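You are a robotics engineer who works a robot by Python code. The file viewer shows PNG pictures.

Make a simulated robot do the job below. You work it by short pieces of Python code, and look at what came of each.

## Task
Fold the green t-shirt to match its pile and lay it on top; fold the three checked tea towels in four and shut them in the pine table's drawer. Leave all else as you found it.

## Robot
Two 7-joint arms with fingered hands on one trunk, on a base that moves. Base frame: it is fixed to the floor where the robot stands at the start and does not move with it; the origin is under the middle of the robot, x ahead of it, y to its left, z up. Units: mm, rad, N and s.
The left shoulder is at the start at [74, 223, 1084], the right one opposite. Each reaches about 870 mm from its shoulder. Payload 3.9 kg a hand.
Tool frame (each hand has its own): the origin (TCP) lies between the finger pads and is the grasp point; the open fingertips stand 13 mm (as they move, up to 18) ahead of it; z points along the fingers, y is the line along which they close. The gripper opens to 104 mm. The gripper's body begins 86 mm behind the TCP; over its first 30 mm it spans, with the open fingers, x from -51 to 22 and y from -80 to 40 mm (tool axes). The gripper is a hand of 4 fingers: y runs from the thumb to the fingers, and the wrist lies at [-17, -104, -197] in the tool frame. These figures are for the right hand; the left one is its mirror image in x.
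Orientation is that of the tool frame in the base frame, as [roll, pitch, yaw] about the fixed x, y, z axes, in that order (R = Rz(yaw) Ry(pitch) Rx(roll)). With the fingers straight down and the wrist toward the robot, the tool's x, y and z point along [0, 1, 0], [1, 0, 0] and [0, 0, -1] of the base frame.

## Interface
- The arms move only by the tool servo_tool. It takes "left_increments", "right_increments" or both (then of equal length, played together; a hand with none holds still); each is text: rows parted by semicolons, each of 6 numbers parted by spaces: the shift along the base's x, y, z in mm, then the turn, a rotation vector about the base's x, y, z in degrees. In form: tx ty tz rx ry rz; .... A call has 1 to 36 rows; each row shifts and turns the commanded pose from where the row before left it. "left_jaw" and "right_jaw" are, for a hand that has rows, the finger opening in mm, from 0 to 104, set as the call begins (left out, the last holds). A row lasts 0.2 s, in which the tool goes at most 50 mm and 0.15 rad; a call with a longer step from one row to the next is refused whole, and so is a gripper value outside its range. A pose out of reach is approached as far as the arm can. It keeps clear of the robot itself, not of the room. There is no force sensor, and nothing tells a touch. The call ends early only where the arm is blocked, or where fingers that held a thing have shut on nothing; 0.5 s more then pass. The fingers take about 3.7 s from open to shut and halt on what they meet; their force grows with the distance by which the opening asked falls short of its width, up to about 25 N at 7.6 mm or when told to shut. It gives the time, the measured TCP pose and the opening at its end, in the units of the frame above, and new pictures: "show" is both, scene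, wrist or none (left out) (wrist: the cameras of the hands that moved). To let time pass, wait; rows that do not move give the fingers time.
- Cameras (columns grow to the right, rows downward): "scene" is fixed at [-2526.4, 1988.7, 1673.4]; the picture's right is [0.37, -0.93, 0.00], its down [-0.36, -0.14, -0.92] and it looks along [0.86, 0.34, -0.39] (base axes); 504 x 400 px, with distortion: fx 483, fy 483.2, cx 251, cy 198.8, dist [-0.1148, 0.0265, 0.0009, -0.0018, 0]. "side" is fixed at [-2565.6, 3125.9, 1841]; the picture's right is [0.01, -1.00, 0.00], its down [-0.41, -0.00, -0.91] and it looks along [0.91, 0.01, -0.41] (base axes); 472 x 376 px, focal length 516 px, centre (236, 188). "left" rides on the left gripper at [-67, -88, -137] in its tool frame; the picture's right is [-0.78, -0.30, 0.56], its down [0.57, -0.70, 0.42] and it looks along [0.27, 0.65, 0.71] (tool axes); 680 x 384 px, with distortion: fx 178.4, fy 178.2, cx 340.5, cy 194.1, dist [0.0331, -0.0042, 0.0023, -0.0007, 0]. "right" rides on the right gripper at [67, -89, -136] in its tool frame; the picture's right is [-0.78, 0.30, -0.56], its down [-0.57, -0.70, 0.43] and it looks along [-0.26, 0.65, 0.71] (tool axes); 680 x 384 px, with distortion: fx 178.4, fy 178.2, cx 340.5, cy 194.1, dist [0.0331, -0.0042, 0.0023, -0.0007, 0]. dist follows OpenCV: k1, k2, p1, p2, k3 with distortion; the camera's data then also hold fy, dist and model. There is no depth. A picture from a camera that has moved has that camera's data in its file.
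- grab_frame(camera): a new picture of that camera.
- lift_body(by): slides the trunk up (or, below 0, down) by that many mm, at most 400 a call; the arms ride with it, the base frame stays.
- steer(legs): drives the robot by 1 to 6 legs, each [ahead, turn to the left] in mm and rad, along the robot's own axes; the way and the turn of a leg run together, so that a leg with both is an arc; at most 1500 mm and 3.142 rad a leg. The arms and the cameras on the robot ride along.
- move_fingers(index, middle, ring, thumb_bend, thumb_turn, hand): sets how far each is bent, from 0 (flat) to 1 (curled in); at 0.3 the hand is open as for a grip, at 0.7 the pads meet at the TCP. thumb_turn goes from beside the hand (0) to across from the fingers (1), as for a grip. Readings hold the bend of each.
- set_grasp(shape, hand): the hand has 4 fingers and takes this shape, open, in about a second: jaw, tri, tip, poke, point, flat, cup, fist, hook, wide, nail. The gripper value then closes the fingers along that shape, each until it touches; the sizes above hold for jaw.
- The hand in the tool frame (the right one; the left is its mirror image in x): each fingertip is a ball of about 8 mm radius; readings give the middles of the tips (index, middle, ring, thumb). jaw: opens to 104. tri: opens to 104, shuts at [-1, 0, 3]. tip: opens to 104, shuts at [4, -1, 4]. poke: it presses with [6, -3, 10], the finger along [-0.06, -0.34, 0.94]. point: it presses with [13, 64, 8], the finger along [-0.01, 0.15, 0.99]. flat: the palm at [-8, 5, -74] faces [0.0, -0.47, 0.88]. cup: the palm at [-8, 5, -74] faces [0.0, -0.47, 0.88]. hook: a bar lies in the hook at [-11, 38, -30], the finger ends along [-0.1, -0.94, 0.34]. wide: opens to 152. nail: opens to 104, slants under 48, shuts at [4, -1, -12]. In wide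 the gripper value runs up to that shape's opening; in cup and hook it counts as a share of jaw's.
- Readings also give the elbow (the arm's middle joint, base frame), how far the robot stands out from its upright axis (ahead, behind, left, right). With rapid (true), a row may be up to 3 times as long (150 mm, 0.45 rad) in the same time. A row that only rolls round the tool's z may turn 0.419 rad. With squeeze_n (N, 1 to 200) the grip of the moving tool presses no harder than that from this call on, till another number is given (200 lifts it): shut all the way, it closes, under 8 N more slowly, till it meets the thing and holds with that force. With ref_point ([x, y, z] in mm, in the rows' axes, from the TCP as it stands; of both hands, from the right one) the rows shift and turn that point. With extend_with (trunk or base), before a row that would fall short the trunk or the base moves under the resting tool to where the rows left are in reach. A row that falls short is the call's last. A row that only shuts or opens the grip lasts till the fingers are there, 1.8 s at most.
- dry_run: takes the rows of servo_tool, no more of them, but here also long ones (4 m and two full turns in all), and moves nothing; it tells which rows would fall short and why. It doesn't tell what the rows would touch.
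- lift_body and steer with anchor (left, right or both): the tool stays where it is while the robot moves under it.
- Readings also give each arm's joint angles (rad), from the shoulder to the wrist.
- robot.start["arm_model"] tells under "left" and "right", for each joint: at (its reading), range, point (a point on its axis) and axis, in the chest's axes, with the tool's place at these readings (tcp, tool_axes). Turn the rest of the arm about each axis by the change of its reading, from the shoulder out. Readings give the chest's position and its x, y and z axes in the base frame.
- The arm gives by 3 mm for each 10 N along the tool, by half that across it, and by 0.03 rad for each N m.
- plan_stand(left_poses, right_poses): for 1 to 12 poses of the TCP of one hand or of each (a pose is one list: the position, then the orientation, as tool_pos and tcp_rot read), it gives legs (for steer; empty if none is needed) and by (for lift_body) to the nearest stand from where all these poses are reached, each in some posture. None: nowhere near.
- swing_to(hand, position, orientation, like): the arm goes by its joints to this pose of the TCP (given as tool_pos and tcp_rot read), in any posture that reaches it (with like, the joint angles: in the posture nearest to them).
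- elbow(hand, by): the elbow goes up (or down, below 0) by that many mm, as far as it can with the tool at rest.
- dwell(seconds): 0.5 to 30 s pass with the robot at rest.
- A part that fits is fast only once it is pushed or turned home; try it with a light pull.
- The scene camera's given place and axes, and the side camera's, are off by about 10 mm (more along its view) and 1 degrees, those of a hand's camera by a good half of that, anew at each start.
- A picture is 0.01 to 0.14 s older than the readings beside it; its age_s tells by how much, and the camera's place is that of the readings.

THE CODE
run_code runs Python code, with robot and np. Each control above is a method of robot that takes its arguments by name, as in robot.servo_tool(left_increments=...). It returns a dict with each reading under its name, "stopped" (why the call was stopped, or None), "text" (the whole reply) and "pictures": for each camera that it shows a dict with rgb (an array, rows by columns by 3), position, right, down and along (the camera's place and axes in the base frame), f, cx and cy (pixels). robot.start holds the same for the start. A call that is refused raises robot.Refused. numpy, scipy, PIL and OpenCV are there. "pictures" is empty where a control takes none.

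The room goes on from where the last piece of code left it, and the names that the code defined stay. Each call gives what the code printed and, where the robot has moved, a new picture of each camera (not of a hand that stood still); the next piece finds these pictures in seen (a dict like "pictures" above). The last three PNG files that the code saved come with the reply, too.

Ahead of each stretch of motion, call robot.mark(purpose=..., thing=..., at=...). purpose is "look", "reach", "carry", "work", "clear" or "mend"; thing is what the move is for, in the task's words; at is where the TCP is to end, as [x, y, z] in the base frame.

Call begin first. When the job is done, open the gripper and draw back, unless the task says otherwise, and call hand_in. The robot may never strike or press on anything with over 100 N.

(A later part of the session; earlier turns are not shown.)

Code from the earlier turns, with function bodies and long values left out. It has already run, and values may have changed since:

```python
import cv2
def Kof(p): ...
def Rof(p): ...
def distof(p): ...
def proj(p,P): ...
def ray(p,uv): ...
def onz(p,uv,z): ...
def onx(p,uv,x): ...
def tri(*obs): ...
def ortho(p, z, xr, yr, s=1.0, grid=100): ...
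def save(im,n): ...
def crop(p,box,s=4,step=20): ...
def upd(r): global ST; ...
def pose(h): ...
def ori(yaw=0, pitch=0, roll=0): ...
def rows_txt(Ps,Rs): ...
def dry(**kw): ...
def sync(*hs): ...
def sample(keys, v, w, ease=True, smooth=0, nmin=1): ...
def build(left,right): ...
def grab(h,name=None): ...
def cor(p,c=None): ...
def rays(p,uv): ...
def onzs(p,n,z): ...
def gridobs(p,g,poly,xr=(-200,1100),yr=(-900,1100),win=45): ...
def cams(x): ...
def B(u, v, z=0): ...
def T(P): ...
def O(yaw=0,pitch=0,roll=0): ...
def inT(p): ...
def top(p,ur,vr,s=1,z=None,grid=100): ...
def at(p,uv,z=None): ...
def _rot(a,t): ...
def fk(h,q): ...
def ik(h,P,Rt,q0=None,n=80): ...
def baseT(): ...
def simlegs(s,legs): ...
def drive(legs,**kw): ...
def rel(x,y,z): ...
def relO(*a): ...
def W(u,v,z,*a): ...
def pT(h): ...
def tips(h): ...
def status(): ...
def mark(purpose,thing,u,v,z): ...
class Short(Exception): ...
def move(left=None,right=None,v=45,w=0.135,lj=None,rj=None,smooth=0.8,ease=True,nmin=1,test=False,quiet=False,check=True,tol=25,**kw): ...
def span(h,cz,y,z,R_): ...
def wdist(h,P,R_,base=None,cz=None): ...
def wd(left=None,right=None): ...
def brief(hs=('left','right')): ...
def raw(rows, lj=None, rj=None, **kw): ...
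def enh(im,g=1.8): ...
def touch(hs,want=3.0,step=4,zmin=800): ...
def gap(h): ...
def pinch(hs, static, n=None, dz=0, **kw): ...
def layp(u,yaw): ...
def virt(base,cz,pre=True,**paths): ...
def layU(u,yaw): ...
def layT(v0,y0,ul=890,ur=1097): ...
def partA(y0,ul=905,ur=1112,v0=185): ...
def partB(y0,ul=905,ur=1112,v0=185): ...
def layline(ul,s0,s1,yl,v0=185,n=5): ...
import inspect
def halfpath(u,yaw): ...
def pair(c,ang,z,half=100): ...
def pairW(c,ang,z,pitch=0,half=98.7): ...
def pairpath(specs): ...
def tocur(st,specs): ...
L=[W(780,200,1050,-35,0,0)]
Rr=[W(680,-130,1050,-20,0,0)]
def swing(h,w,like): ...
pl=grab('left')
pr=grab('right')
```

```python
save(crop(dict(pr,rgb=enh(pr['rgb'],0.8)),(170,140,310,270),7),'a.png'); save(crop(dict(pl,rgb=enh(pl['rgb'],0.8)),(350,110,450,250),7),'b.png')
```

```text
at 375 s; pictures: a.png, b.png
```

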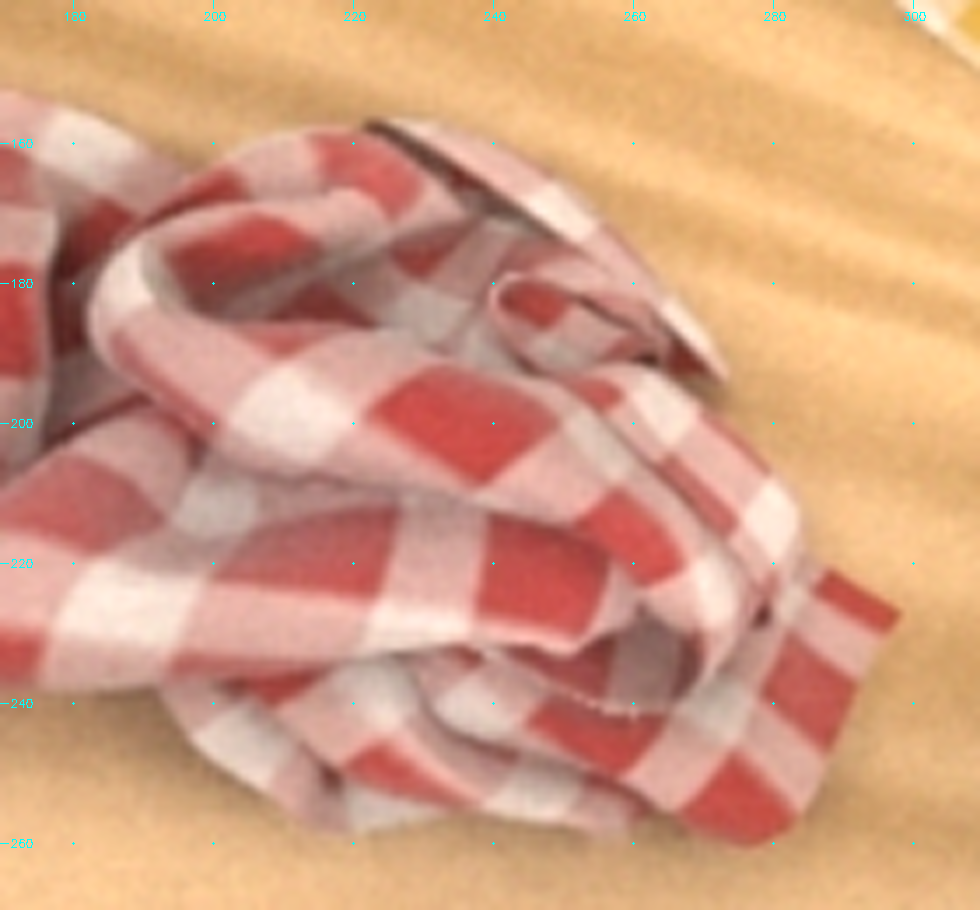

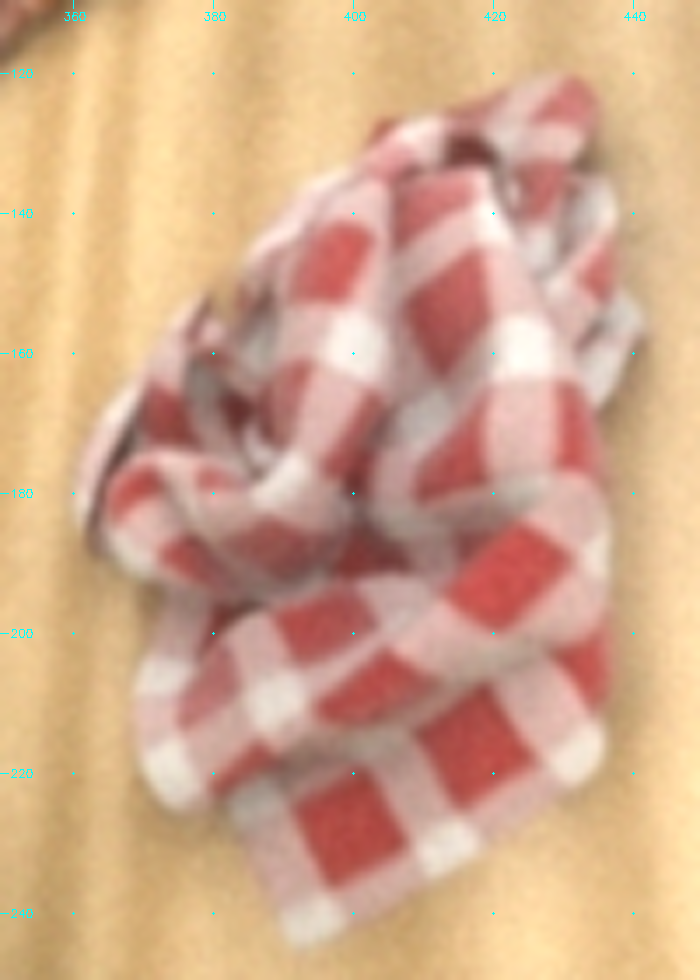

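```python
print('A',tri((inT(pl),(392,244.5)),(inT(pr),(86,164))))
print('B',tri((inT(pl),(403,127)),(inT(pr),(298,227))))
print('C',tri((inT(pl),(379,151)),(inT(pr),(273,194))))
print(at(pl,(392,244.5),805),at(pr,(86,164),805),at(pl,(403,127),805),at(pr,(298,227),805))
L=[W(782,110,900,0,0,0),W(779,97,860,23,0,0),W(779,97,812)]
Rr=[W(728,-124,900,-22,0,0),W(734,-122,860),W(734,-122,815)]
move(left=L,right=Rr,test=True)
```

```text
A (array([800.5, 119.1, 808.1]), array([0.9, 0.9]))
B (array([ 756.2, -143.3,  806.7]), array([1., 1.]))
C (array([811. , -90. , 814.6]), array([0.7, 0.7]))
[800.6 118.6 805. ] [803.1 120.5 805. ] [ 755.6 -144.5  805. ] [ 757.9 -144.3  805. ]
14 rows: every row is in reach
at 375 s; pictures: scene, side
```

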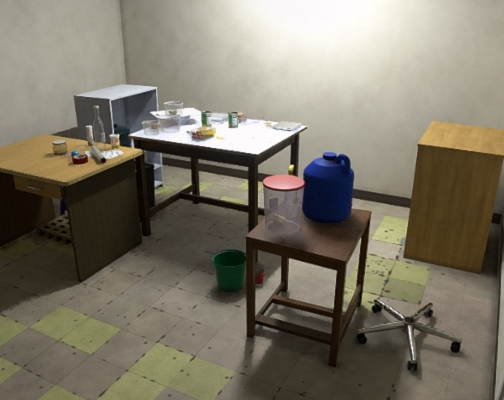

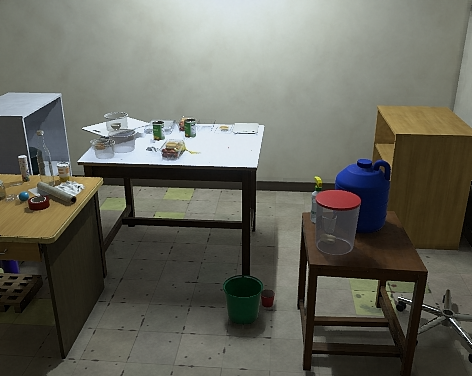

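```python
mark('reach','red checked tea towel',779,98,815)
L=[W(782,115,915,-10,0,0),W(779,98,850,23,0,0),W(779,98,835)]
Rr=[W(726,-124,915,-22,0,0),W(735,-124,852),W(735,-124,838)]
move(left=L,right=Rr,v=[45,30,20],lj=36,rj=34)
pl=grab('left'); pr=grab('right')
def marks(p,h,z=805):
    im=enh(p['rgb'],0.8).copy(); q=inT(p)
    for t in tips(h):
        uv=proj(q,np.array([[t[0],t[1],z]]))[0]; cv2.circle(im,(int(round(uv[0])),int(round(uv[1]))),2,(0,255,255),-1)
    return dict(p,rgb=im)
save(crop(marks(pl,'left'),(270,150,450,330),5),'a.png'); save(crop(marks(pr,'right'),(230,150,410,330),5),'b.png')
```

```text
L T [778.9  98.7 834.7] err [-0.1  0.7 -0.3] rerr 0.4 w 36.8 elb [ 592.  406. 1082.] q [0.61, 0.0, -0.83, 1.0, -0.14, -1.63, 1.94]
   tips [[-9.4, 25.8, 4.5], [10.2, 25.2, 4.3], [31.9, 25.9, 0.7], [0.2, -26.1, 2.5]]
R T [ 735.  -124.3  838.2] err [-0.  -0.3  0.2] rerr 0.3 w 33.6 elb [ 309.   13. 1111.] q [0.65, 0.43, -0.79, 1.09, 0.52, -0.75, 0.42]
   tips [[9.0, 24.5, 4.6], [-10.7, 24.7, 3.6], [-32.7, 24.7, -0.4], [-0.3, -25.0, 3.1]]
t 377.9 baseT [282.2 419.7] -38.3 chest z 1309.9
at 378 s; pictures: scene, right, left, side, a.png, b.png
```

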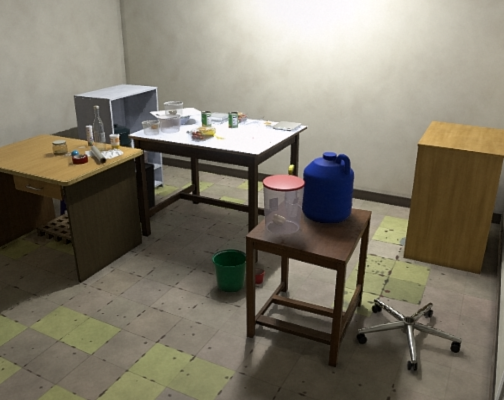

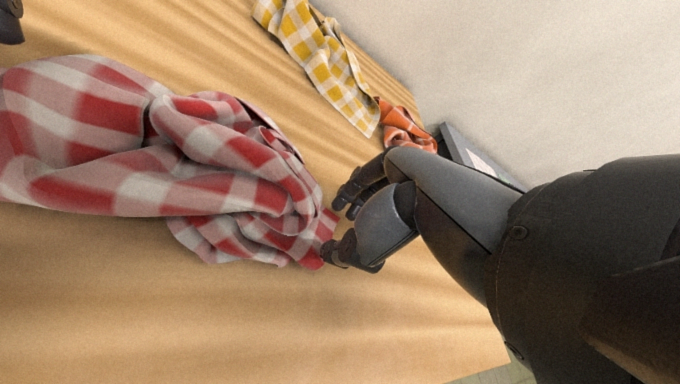

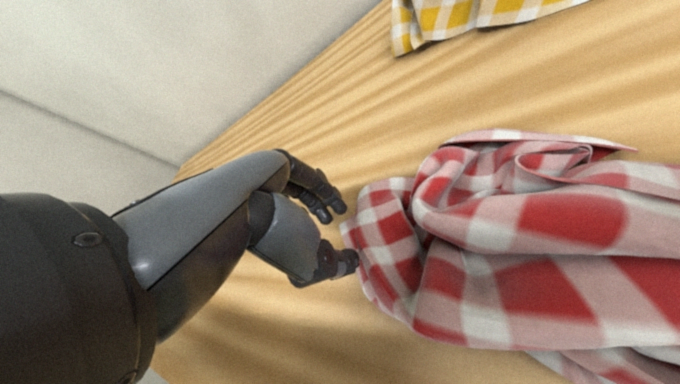

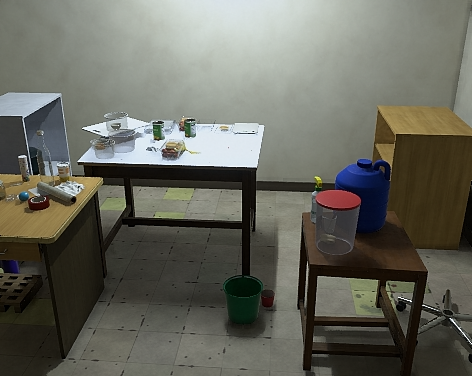

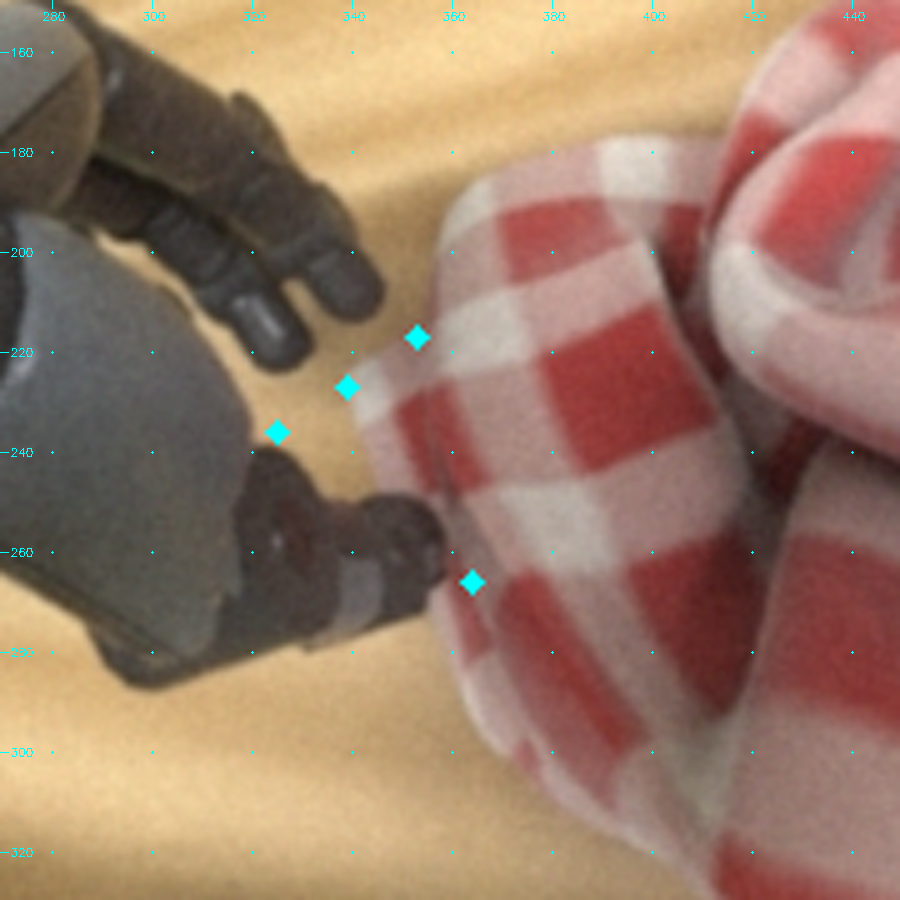

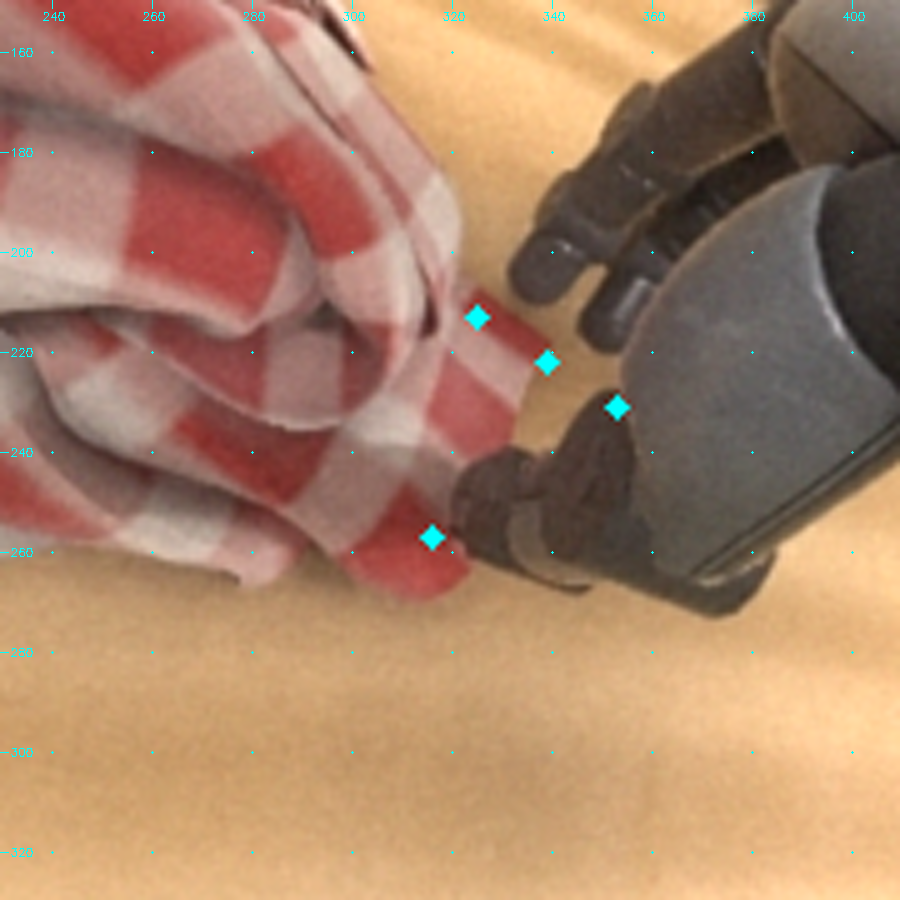

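```python
move(left=[W(778,98,813)],right=[W(733,-122,817)],v=14,quiet=True)
touch(['left','right'],want=4)
pinch(['left','right'],static='thumb')
pl=grab('left'); pr=grab('right')
print(pT('left'),pT('right'))
save(crop(dict(pl,rgb=enh(pl['rgb'],0.7)),(270,150,450,330),5),'a.png'); save(crop(dict(pr,rgb=enh(pr['rgb'],0.7)),(230,150,410,330),5),'b.png')
```

```text
L cmd z 806.4 err [-0.4  0.   4.6] rot [-0.2 -0.  -0.1] w 35.7 tips [[-9.3, 25.5, 3.8], [10.2, 25.2, 4.3], [31.9, 25.9, 0.7], [0.8, -26.6, 2.7]] [0.56, 0.56, 0.56, 0.56, 1.0]
R cmd z 817.0 err [-1.1  0.6  3.9] rot [-0.1  0.1 -0.3] w 31.9 tips [[9.6, 24.5, 2.6], [-10.7, 24.7, 3.6], [-32.7, 24.7, -0.4], [0.2, -24.6, 2.8]] [0.57, 0.57, 0.57, 0.59, 1.0]
L cmd z 806.4 err [-2.2 -1.2  4.5] rot [-0.3  0.4 -0.2] w 0.0 tips [[-7.5, 1.9, 3.3], [10.6, 5.0, 3.8], [29.3, 1.0, -0.1], [0.1, -8.4, 4.1]] [0.7, 0.71, 0.72, 0.7, 1.0]
R cmd z 817.0 err [-1.4 -0.1  3.6] rot [-0.1 -0.2 -0.3] w 0.0 tips [[7.1, 4.6, 4.1], [-10.9, 0.4, 3.3], [-29.0, 0.1, -0.4], [-2.4, -4.6, 3.4]] [0.69, 0.72, 0.72, 0.7, 1.0]
gap {'left': (10.3, 13.4), 'right': (9.2, 5.0)}
[760.4  90.3 810.9] [ 716.1 -115.8  820.6]
at 382 s; pictures: scene, right, left, side, a.png, b.png
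```

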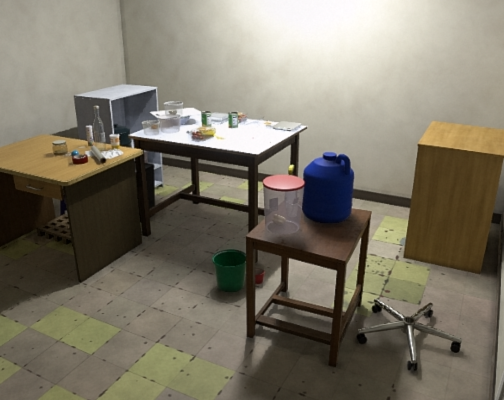

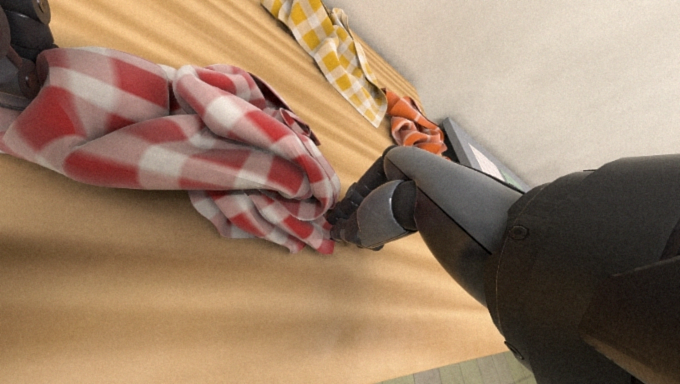

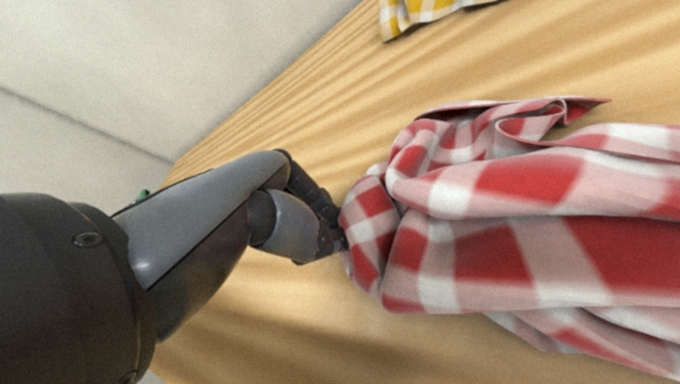

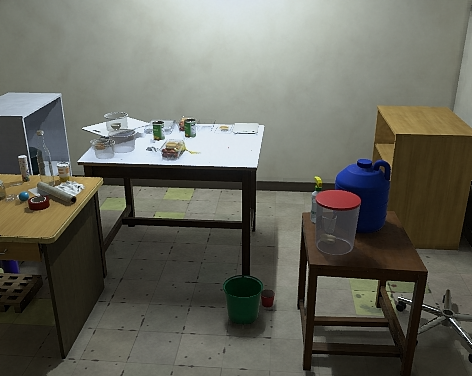

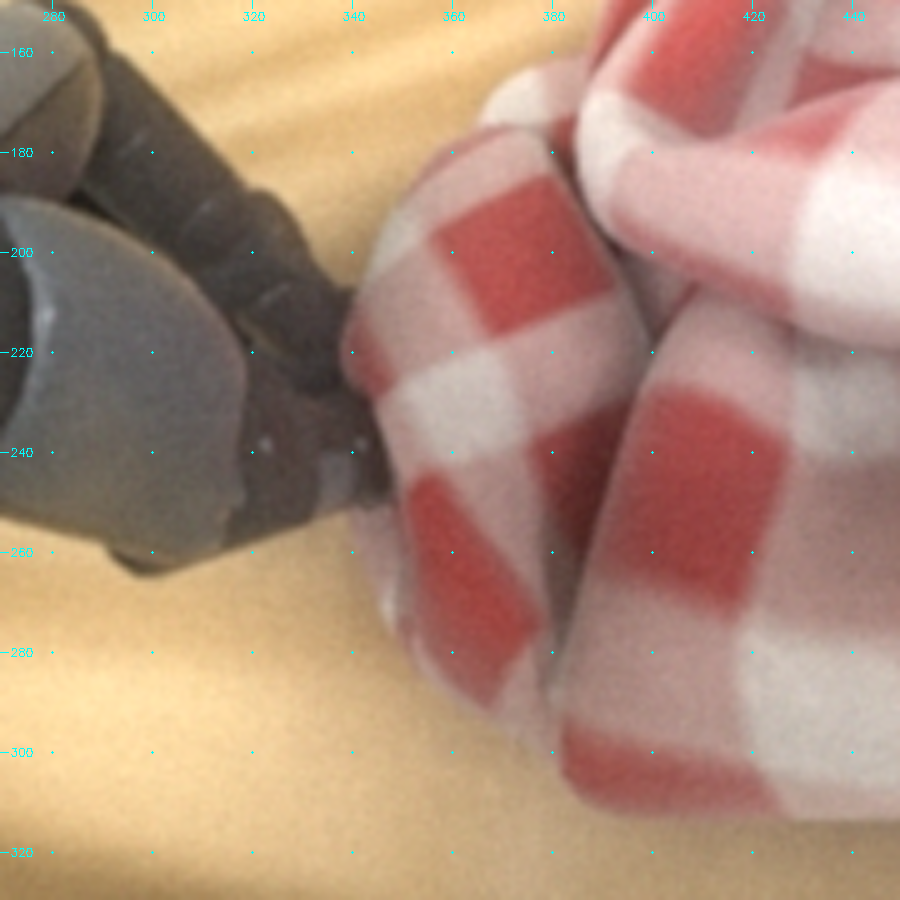

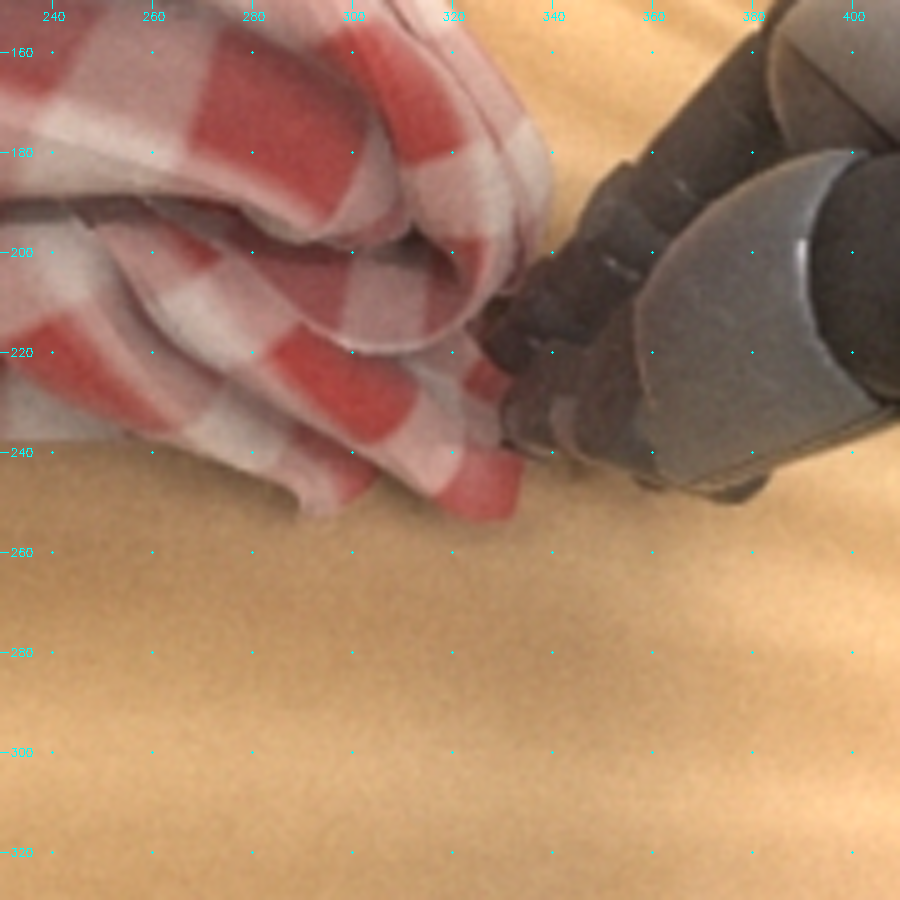

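```python
mark('work','red checked tea towel',790,260,930)
move(left=[W(762,105,835),W(775,170,890,5,0,0),W(790,250,930,-15,0,0)],right=[W(716,-120,842),W(722,-125,890),W(730,-110,930)],v=[12,24,30])
print(gap('left'),gap('right'))
pl=grab('left'); pr=grab('right')
save(enh(pl['rgb'],0.8),'a.png'); save(enh(pr['rgb'],0.8),'b.png')
```

```text
L T [788.7 249.9 930.7] err [-1.3 -0.1  0.7] rerr 0.3 w 0.0 elb [ 652.  638. 1096.] q [0.23, 0.75, -0.8, 2.08, 0.04, -1.5, 1.39]
   tips [[-6.8, -1.7, 2.8], [11.0, 4.8, 5.7], [28.6, 0.2, 0.3], [2.6, -6.7, 2.0]]
R T [ 728.6 -111.8  930.3] err [-1.4 -1.8  0.3] rerr 0.3 w 0.0 elb [ 284.  -12. 1125.] q [0.64, 0.56, -0.73, 1.43, 0.55, -1.0, 0.49]
   tips [[7.1, 4.6, 4.1], [-10.9, 0.4, 3.3], [-29.0, 0.1, -0.4], [-2.4, -4.6, 3.4]]
t 385.2 baseT [282.2 419.7] -38.3 chest z 1310.2
(5.0, 11.5) (9.2, 5.0)
at 385 s; pictures: scene, right, left, side, a.png, b.png
```

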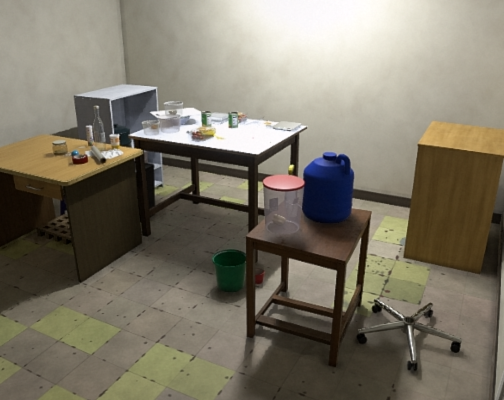

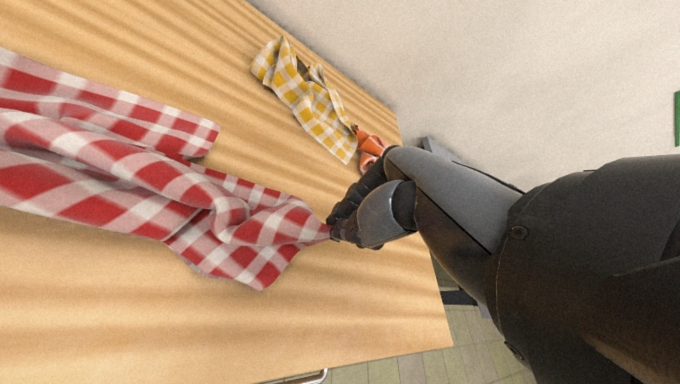

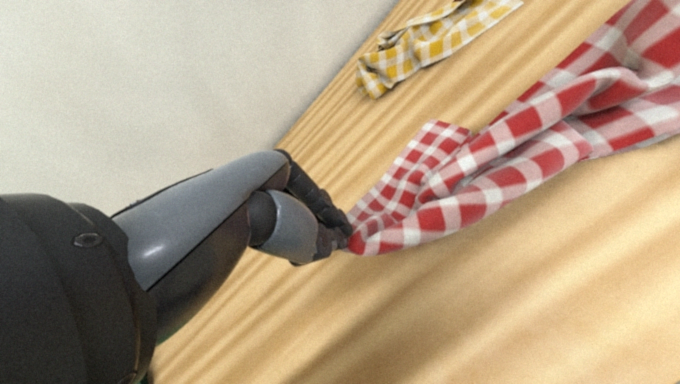

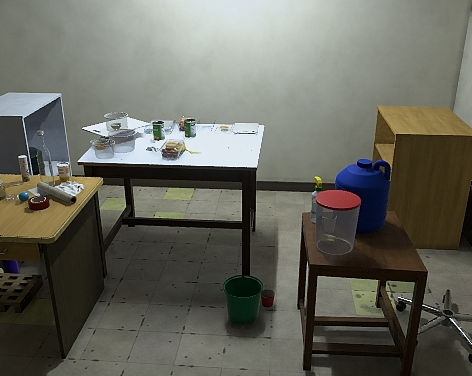

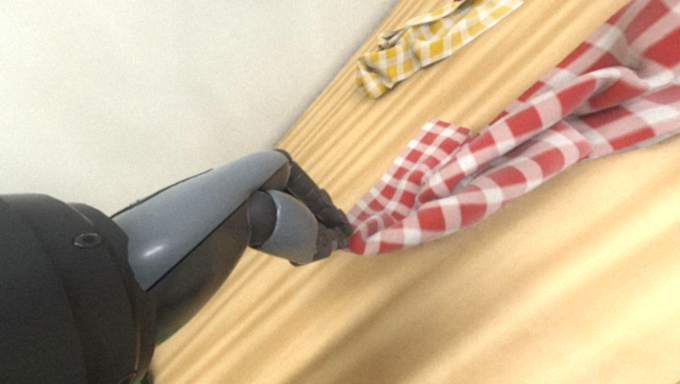

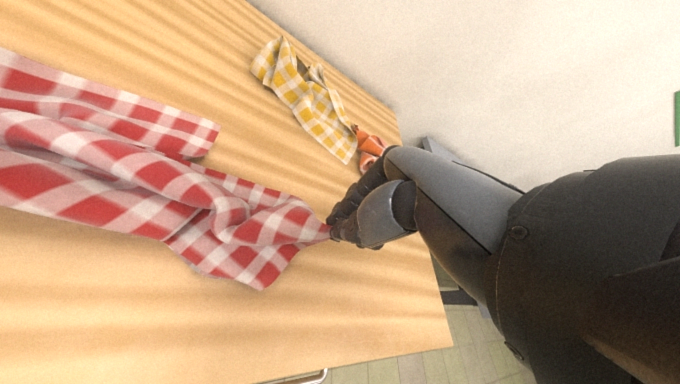

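```python
print('C',tri((inT(pl),(437,120)),(inT(pr),(221,125))))
save(top(pl,(620,1000),(-220,380),1.8,z=808,grid=50),'a.png');save(top(pr,(620,1000),(-220,380),1.8,z=808,grid=50),'b.png')
save(crop(dict(pl,rgb=enh(pl['rgb'],0.8)),(320,100,520,270),5),'c.png')
```

```text
C (array([901. ,  25.8, 805.1]), array([7.5, 7.5]))
at 385 s; pictures: a.png, b.png, c.png
```

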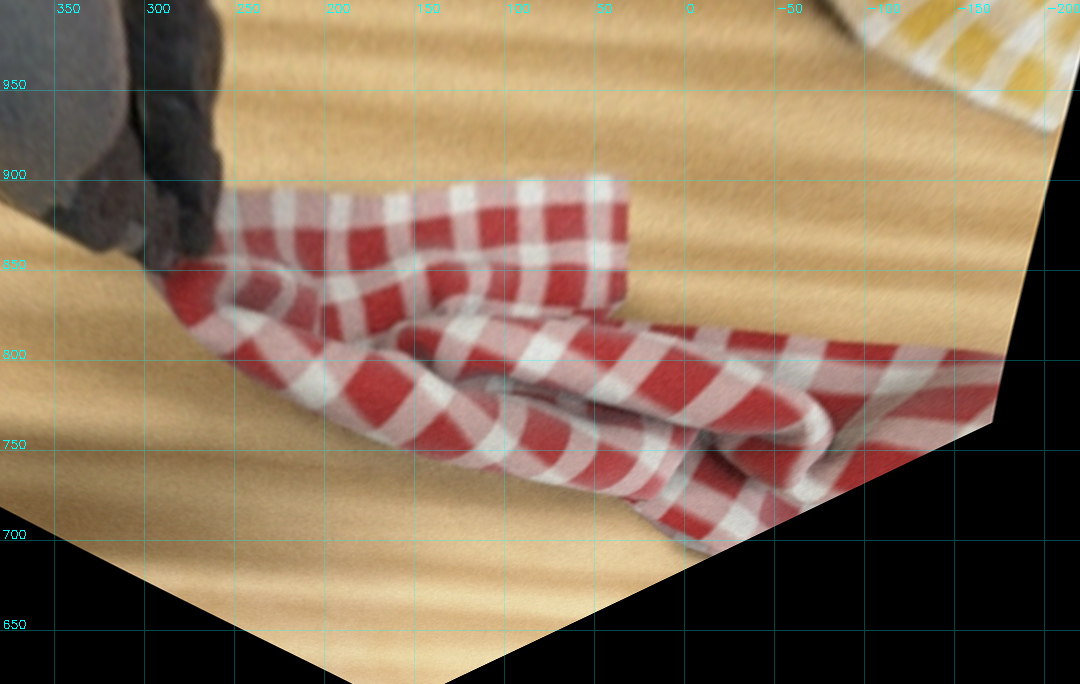

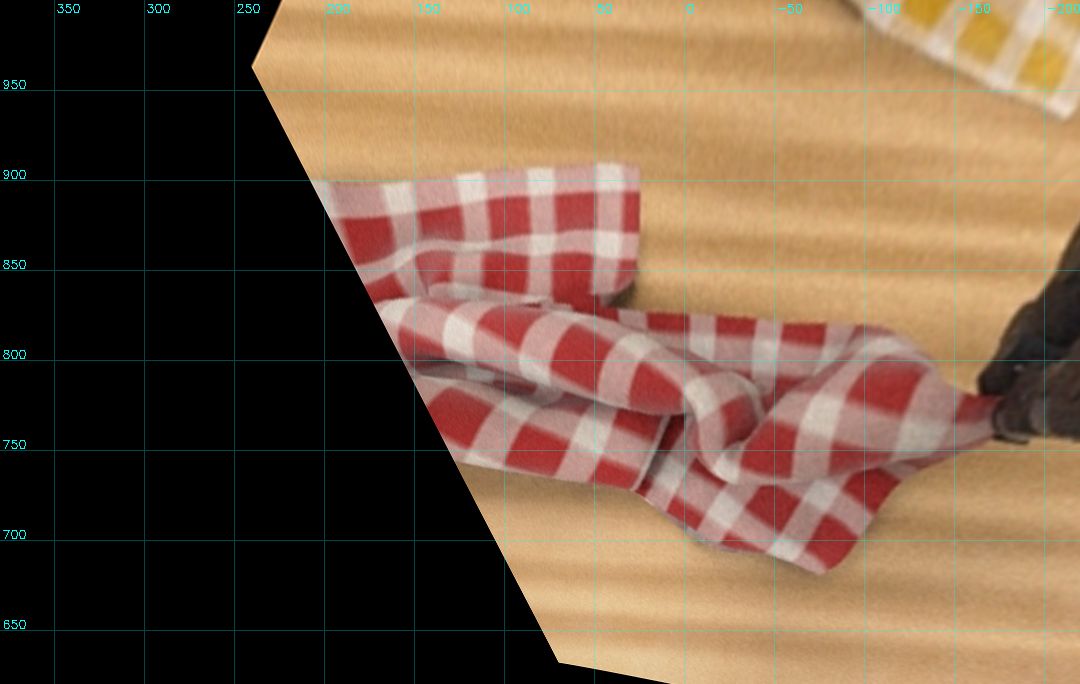

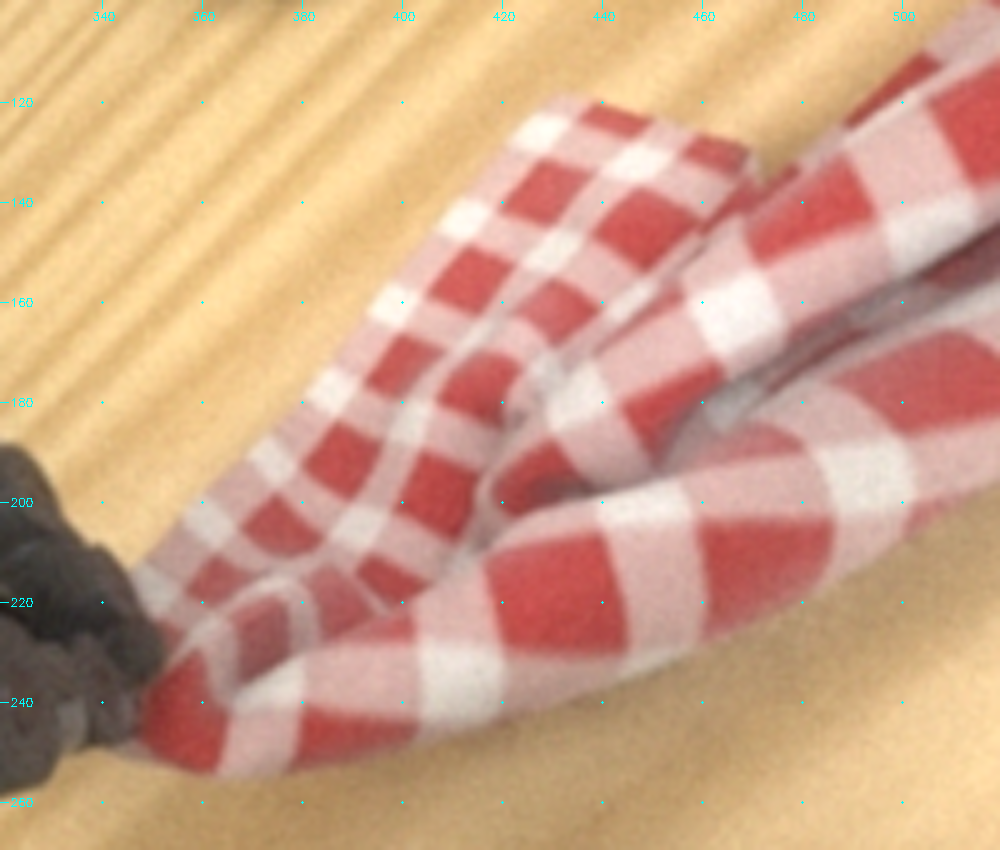

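```python
mark('clear','red checked tea towel',790,262,850)
move(left=[W(790,262,845)],v=30,quiet=True)
raw({'left':[(0,0,0)]*3},lj=35)
mark('reach','red checked tea towel',889,57,812)
L=[W(800,255,890,-25,0,0),W(870,110,900,-75,0,0),W(889,57,860,-90,0,0),W(889,57,838)]
if move(left=L,test=True): move(left=L,v=[25,45,40,20])
pl=grab('left'); pr=grab('right')
save(crop(marks(pl,'left'),(270,150,450,330),5),'a.png'); save(top(pl,(780,980),(-40,200),4,z=805,grid=50),'b.png'); print(tips('left'))
```

```text
12 rows: every row is in reach
L T [887.9  57.8 837.5] err [-1.1  0.8 -0.5] rerr 0.4 w 33.6 elb [ 705.  418. 1172.] q [0.97, 0.38, -1.03, 0.75, 1.47, -0.7, -0.62]
   tips [[-8.7, 25.3, 4.7], [11.4, 25.7, 4.1], [31.2, 24.1, -0.5], [0.7, -26.3, 3.4]]
R T [ 729.2 -110.3  930.5] err [-0.8 -0.3  0.5] rerr 0.4 w 0.0 elb [ 285.  -12. 1124.] q [0.64, 0.55, -0.73, 1.43, 0.54, -1.0, 0.49]
   tips [[7.1, 4.6, 4.1], [-10.9, 0.4, 3.3], [-29.0, 0.1, -0.4], [-2.4, -4.6, 3.4]]
t 391.2 baseT [282.2 419.7] -38.3 chest z 1309.4
[[879.1  32.6 832.7]
 [899.2  32.1 833.3]
 [919.   33.6 837.9]
 [888.7  84.1 834.2]]
at 391 s; pictures: scene, left, side, a.png, b.png
```

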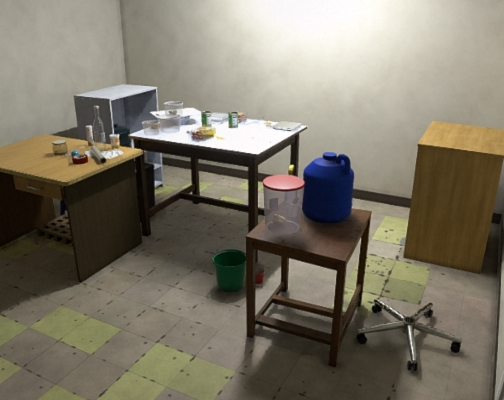

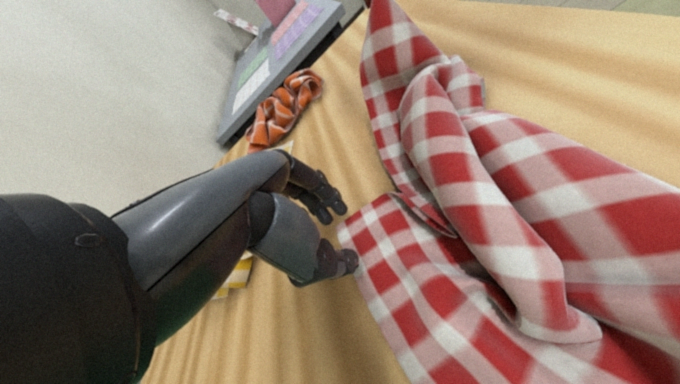

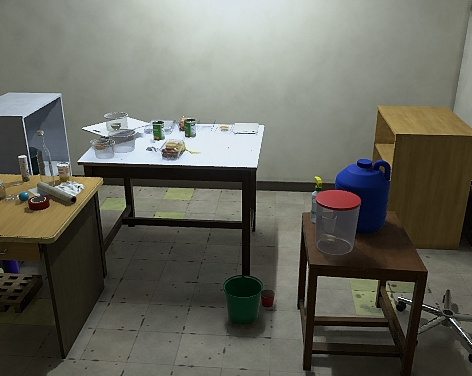

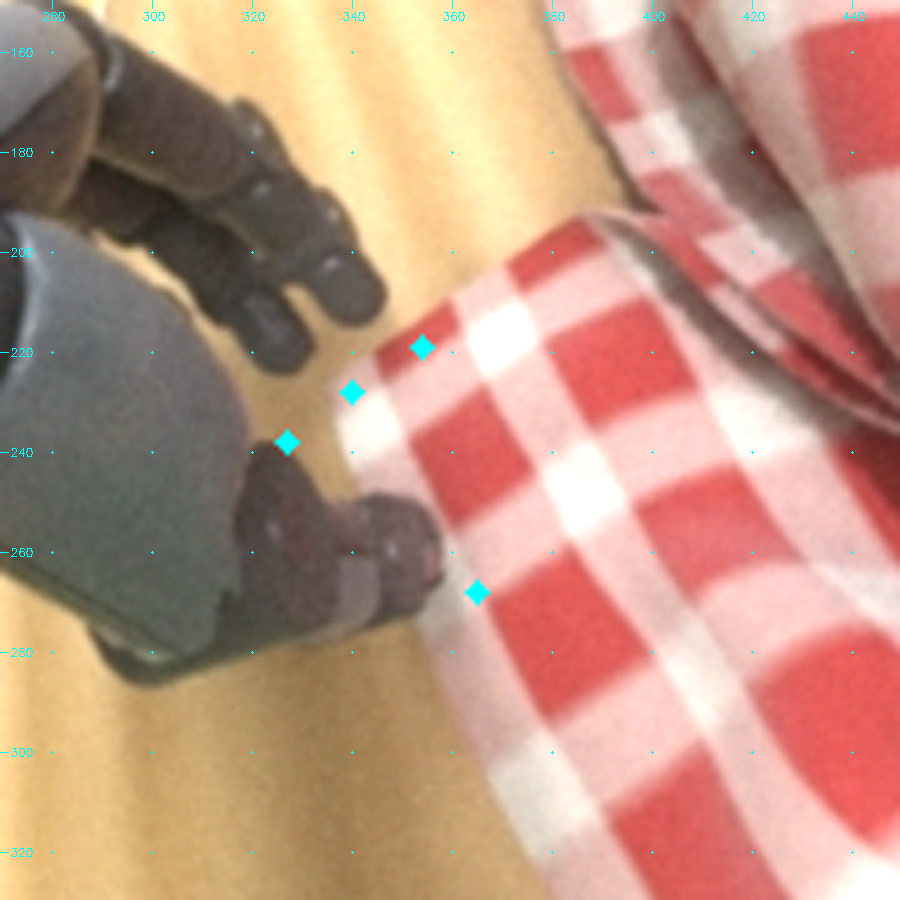

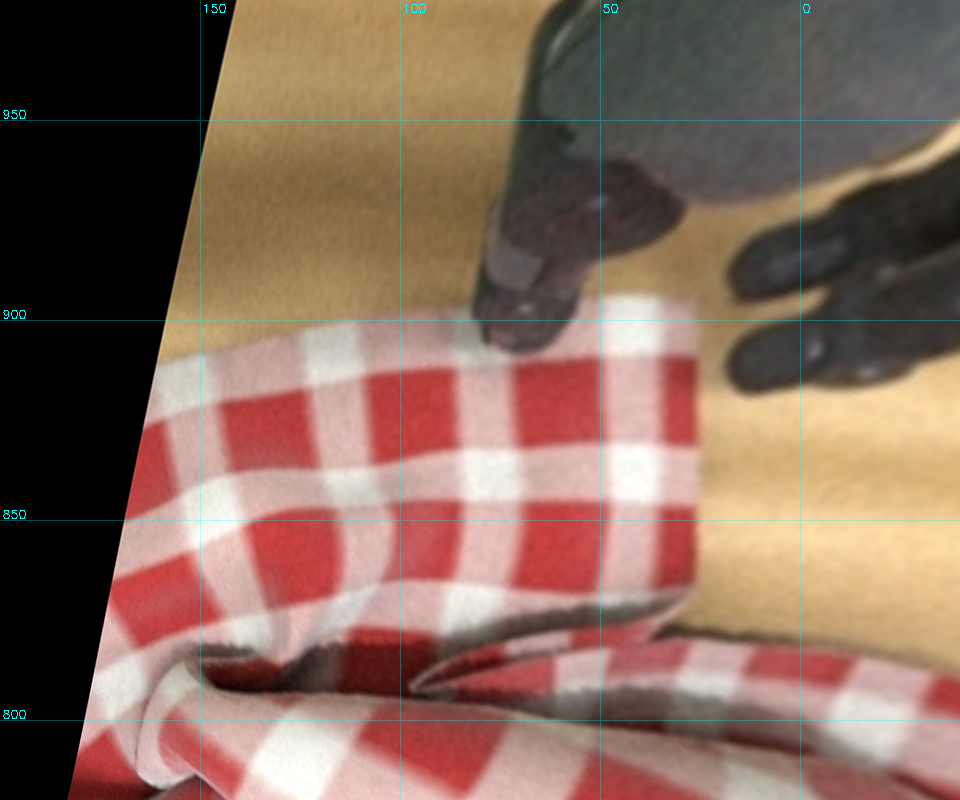

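```python
move(left=[W(886,57,814)],v=14,quiet=True)
touch(['left'],want=4)
pinch(['left'],static='thumb')
pl=grab('left')
print(pT('left'))
save(crop(dict(pl,rgb=enh(pl['rgb'],0.8)),(270,150,450,330),5),'a.png')
```

```text
L cmd z 810.0 err [-0.3 -0.7  3. ] rot [ 0.1 -0.2 -0. ] w 33.6 tips [[-8.8, 24.3, 3.9], [10.7, 25.5, 4.7], [31.2, 24.1, -0.5], [0.7, -26.3, 3.4]] [0.57, 0.57, 0.57, 0.57, 1.0]
L cmd z 810.0 err [-0.9 -0.8  4.4] rot [ 0.2 -0.3 -0. ] w 0.0 tips [[-6.8, 6.6, 5.3], [10.8, 5.5, 6.2], [29.8, 0.2, -0.1], [-0.8, -8.1, 5.2]] [0.67, 0.7, 0.72, 0.7, 1.0]
gap {'left': (14.7, 13.6)}
[885.1  73.  814.4]
at 395 s; pictures: scene, left, side, a.png
```

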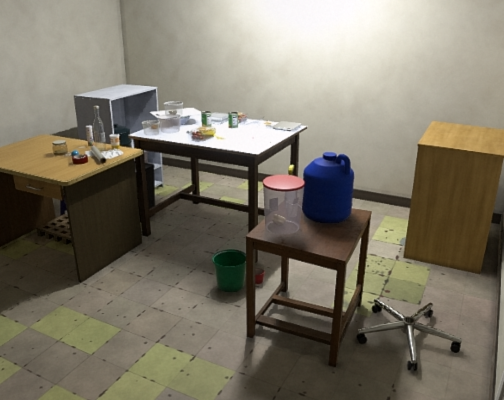

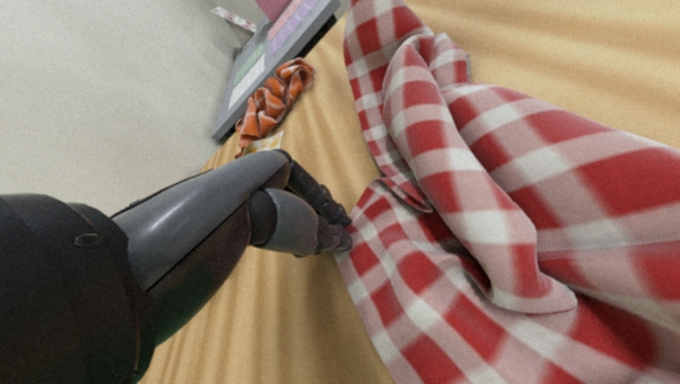

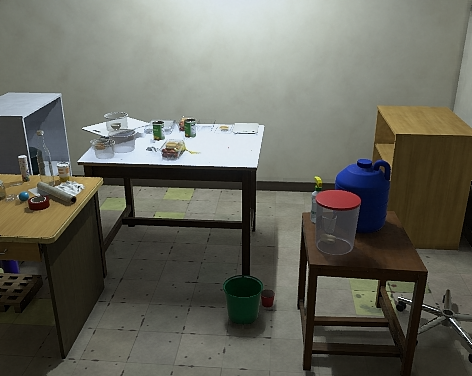

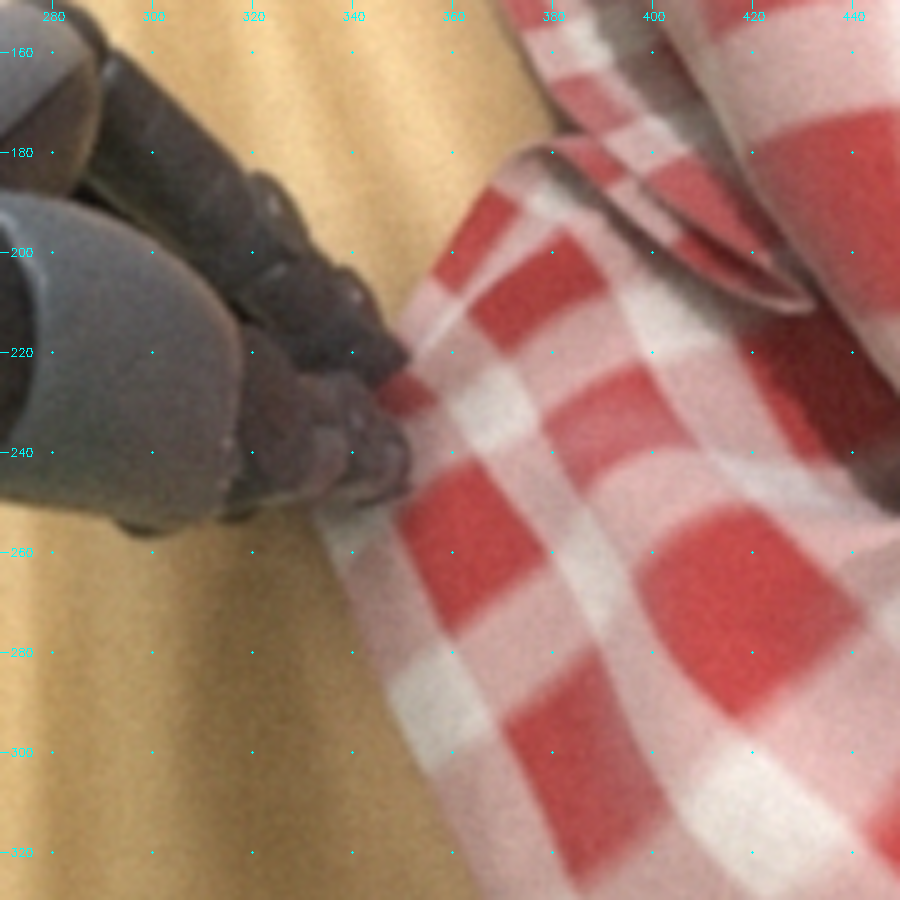

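```python
def Wr(x,y,z,*a):
    return (rel(x,y,z), relO(*a) if a else None)
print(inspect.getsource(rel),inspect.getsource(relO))
mark('work','red checked tea towel',877,205,1220)
L=[W(885,76,845),Wr(670,140,960,-30,5,0),Wr(630,190,1120,-10,10,0),Wr(600,205,1225,0,15,0)]
Rr=[W(727,-110,945),Wr(660,-150,1000,12,5,0),Wr(625,-190,1130,5,10,0),Wr(600,-205,1228,0,15,0)]
if move(left=L,right=Rr,test=True): move(left=L,right=Rr,v=[15,35,40,35])
print(gap('left'),gap('right'))
pl=grab('left'); pr=grab('right')
save(enh(pl['rgb'],0.8),'a.png'); save(enh(pr['rgb'],0.8),'b.png')
```

```text
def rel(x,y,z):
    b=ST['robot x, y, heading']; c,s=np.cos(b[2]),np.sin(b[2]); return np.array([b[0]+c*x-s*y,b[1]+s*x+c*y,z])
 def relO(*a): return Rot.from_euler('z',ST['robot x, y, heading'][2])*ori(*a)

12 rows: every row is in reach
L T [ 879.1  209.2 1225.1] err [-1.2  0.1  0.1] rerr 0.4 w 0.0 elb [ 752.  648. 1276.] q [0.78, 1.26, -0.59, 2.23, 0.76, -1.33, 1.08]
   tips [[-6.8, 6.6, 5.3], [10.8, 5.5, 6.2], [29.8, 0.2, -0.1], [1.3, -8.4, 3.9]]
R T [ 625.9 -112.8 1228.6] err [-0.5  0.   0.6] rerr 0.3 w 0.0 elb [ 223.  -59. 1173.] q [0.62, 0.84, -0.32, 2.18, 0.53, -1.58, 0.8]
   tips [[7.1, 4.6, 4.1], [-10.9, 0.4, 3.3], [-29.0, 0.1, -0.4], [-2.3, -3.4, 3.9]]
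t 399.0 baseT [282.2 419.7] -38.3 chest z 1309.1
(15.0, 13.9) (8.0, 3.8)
at 399 s; pictures: scene, right, left, side, a.png, b.png
```

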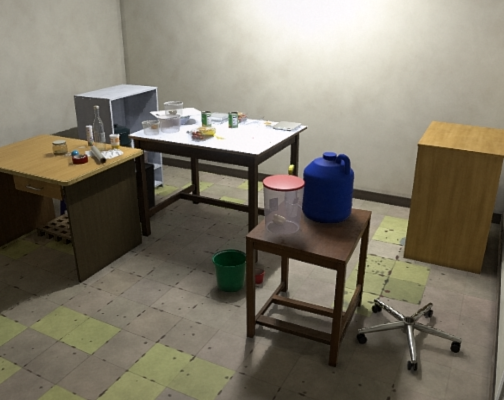

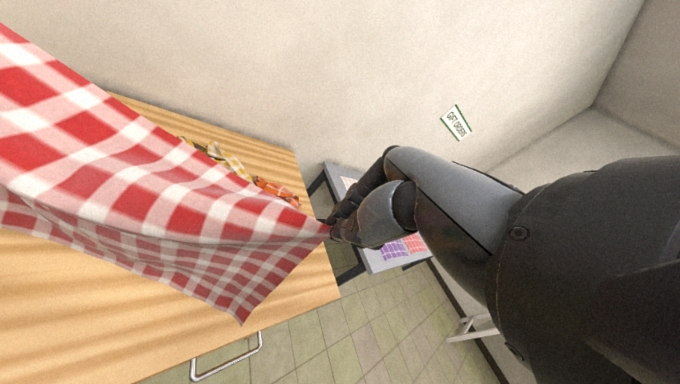

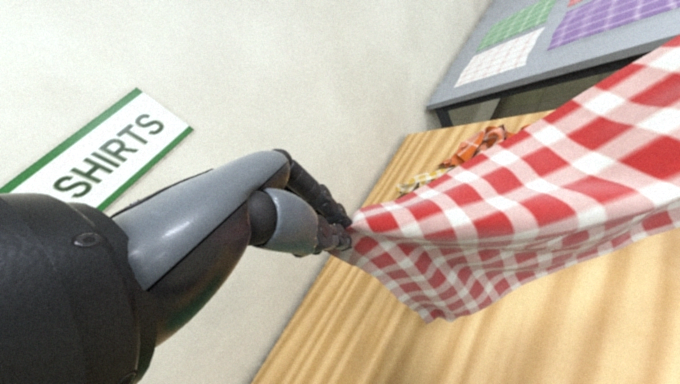

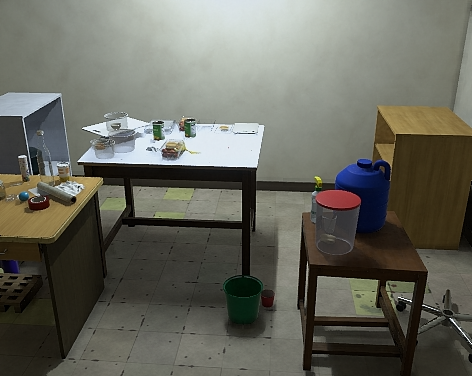

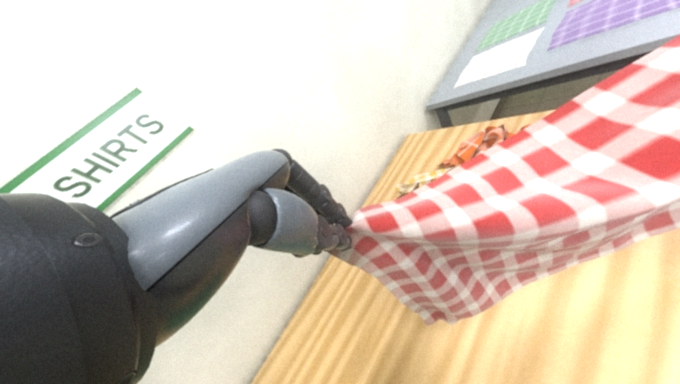

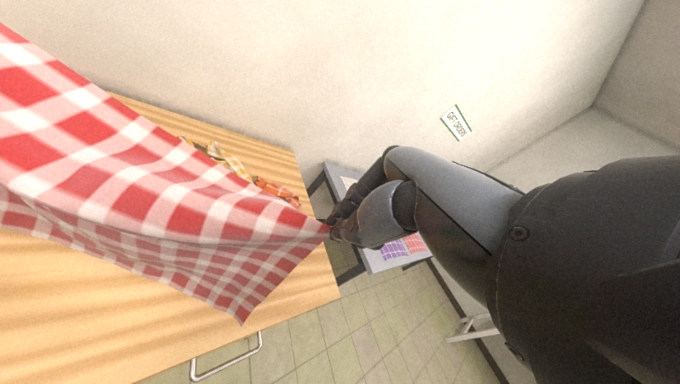

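```python
def hangview(p,off=0,s=1.5,depth=480,marg=80,grid=50):
    a,b=pT('left'),pT('right'); d=(b-a); d[2]=0; Ln=np.linalg.norm(d); d/=Ln; n=np.array([-d[1],d[0],0])
    xs=np.arange(-marg,Ln+marg,1/s); zs=np.arange(30,-depth,-1/s); X,Z=np.meshgrid(xs,zs)
    P=a+X.ravel()[:,None]*d+Z.ravel()[:,None]*np.array([0,0,1.])+off*n
    uv=proj(inT(p),P).astype(np.float32)
    im=np.ascontiguousarray(cv2.remap(enh(p['rgb'],0.85),uv[:,0].reshape(X.shape),uv[:,1].reshape(X.shape),cv2.INTER_CUBIC))
    for x in np.arange(0,Ln+marg,grid):
        c=int((x+marg)*s); cv2.line(im,(c,0),(c,10),(0,255,255),1); cv2.putText(im,str(int(x)),(c+2,20),0,0.4,(0,255,255),1)
    for z in np.arange(0,-depth,-grid):
        r=int((30-z)*s); cv2.line(im,(0,r),(10,r),(0,255,255),1); cv2.putText(im,str(int(z)),(12,r+4),0,0.4,(0,255,255),1)
    return im
save(hangview(pl,10),'a.png'); save(hangview(pr,10),'b.png')
save(crop(dict(pr,rgb=enh(pr['rgb'],0.8)),(140,160,350,335),5),'c.png')
```

```text
at 399 s; pictures: a.png, b.png, c.png
```

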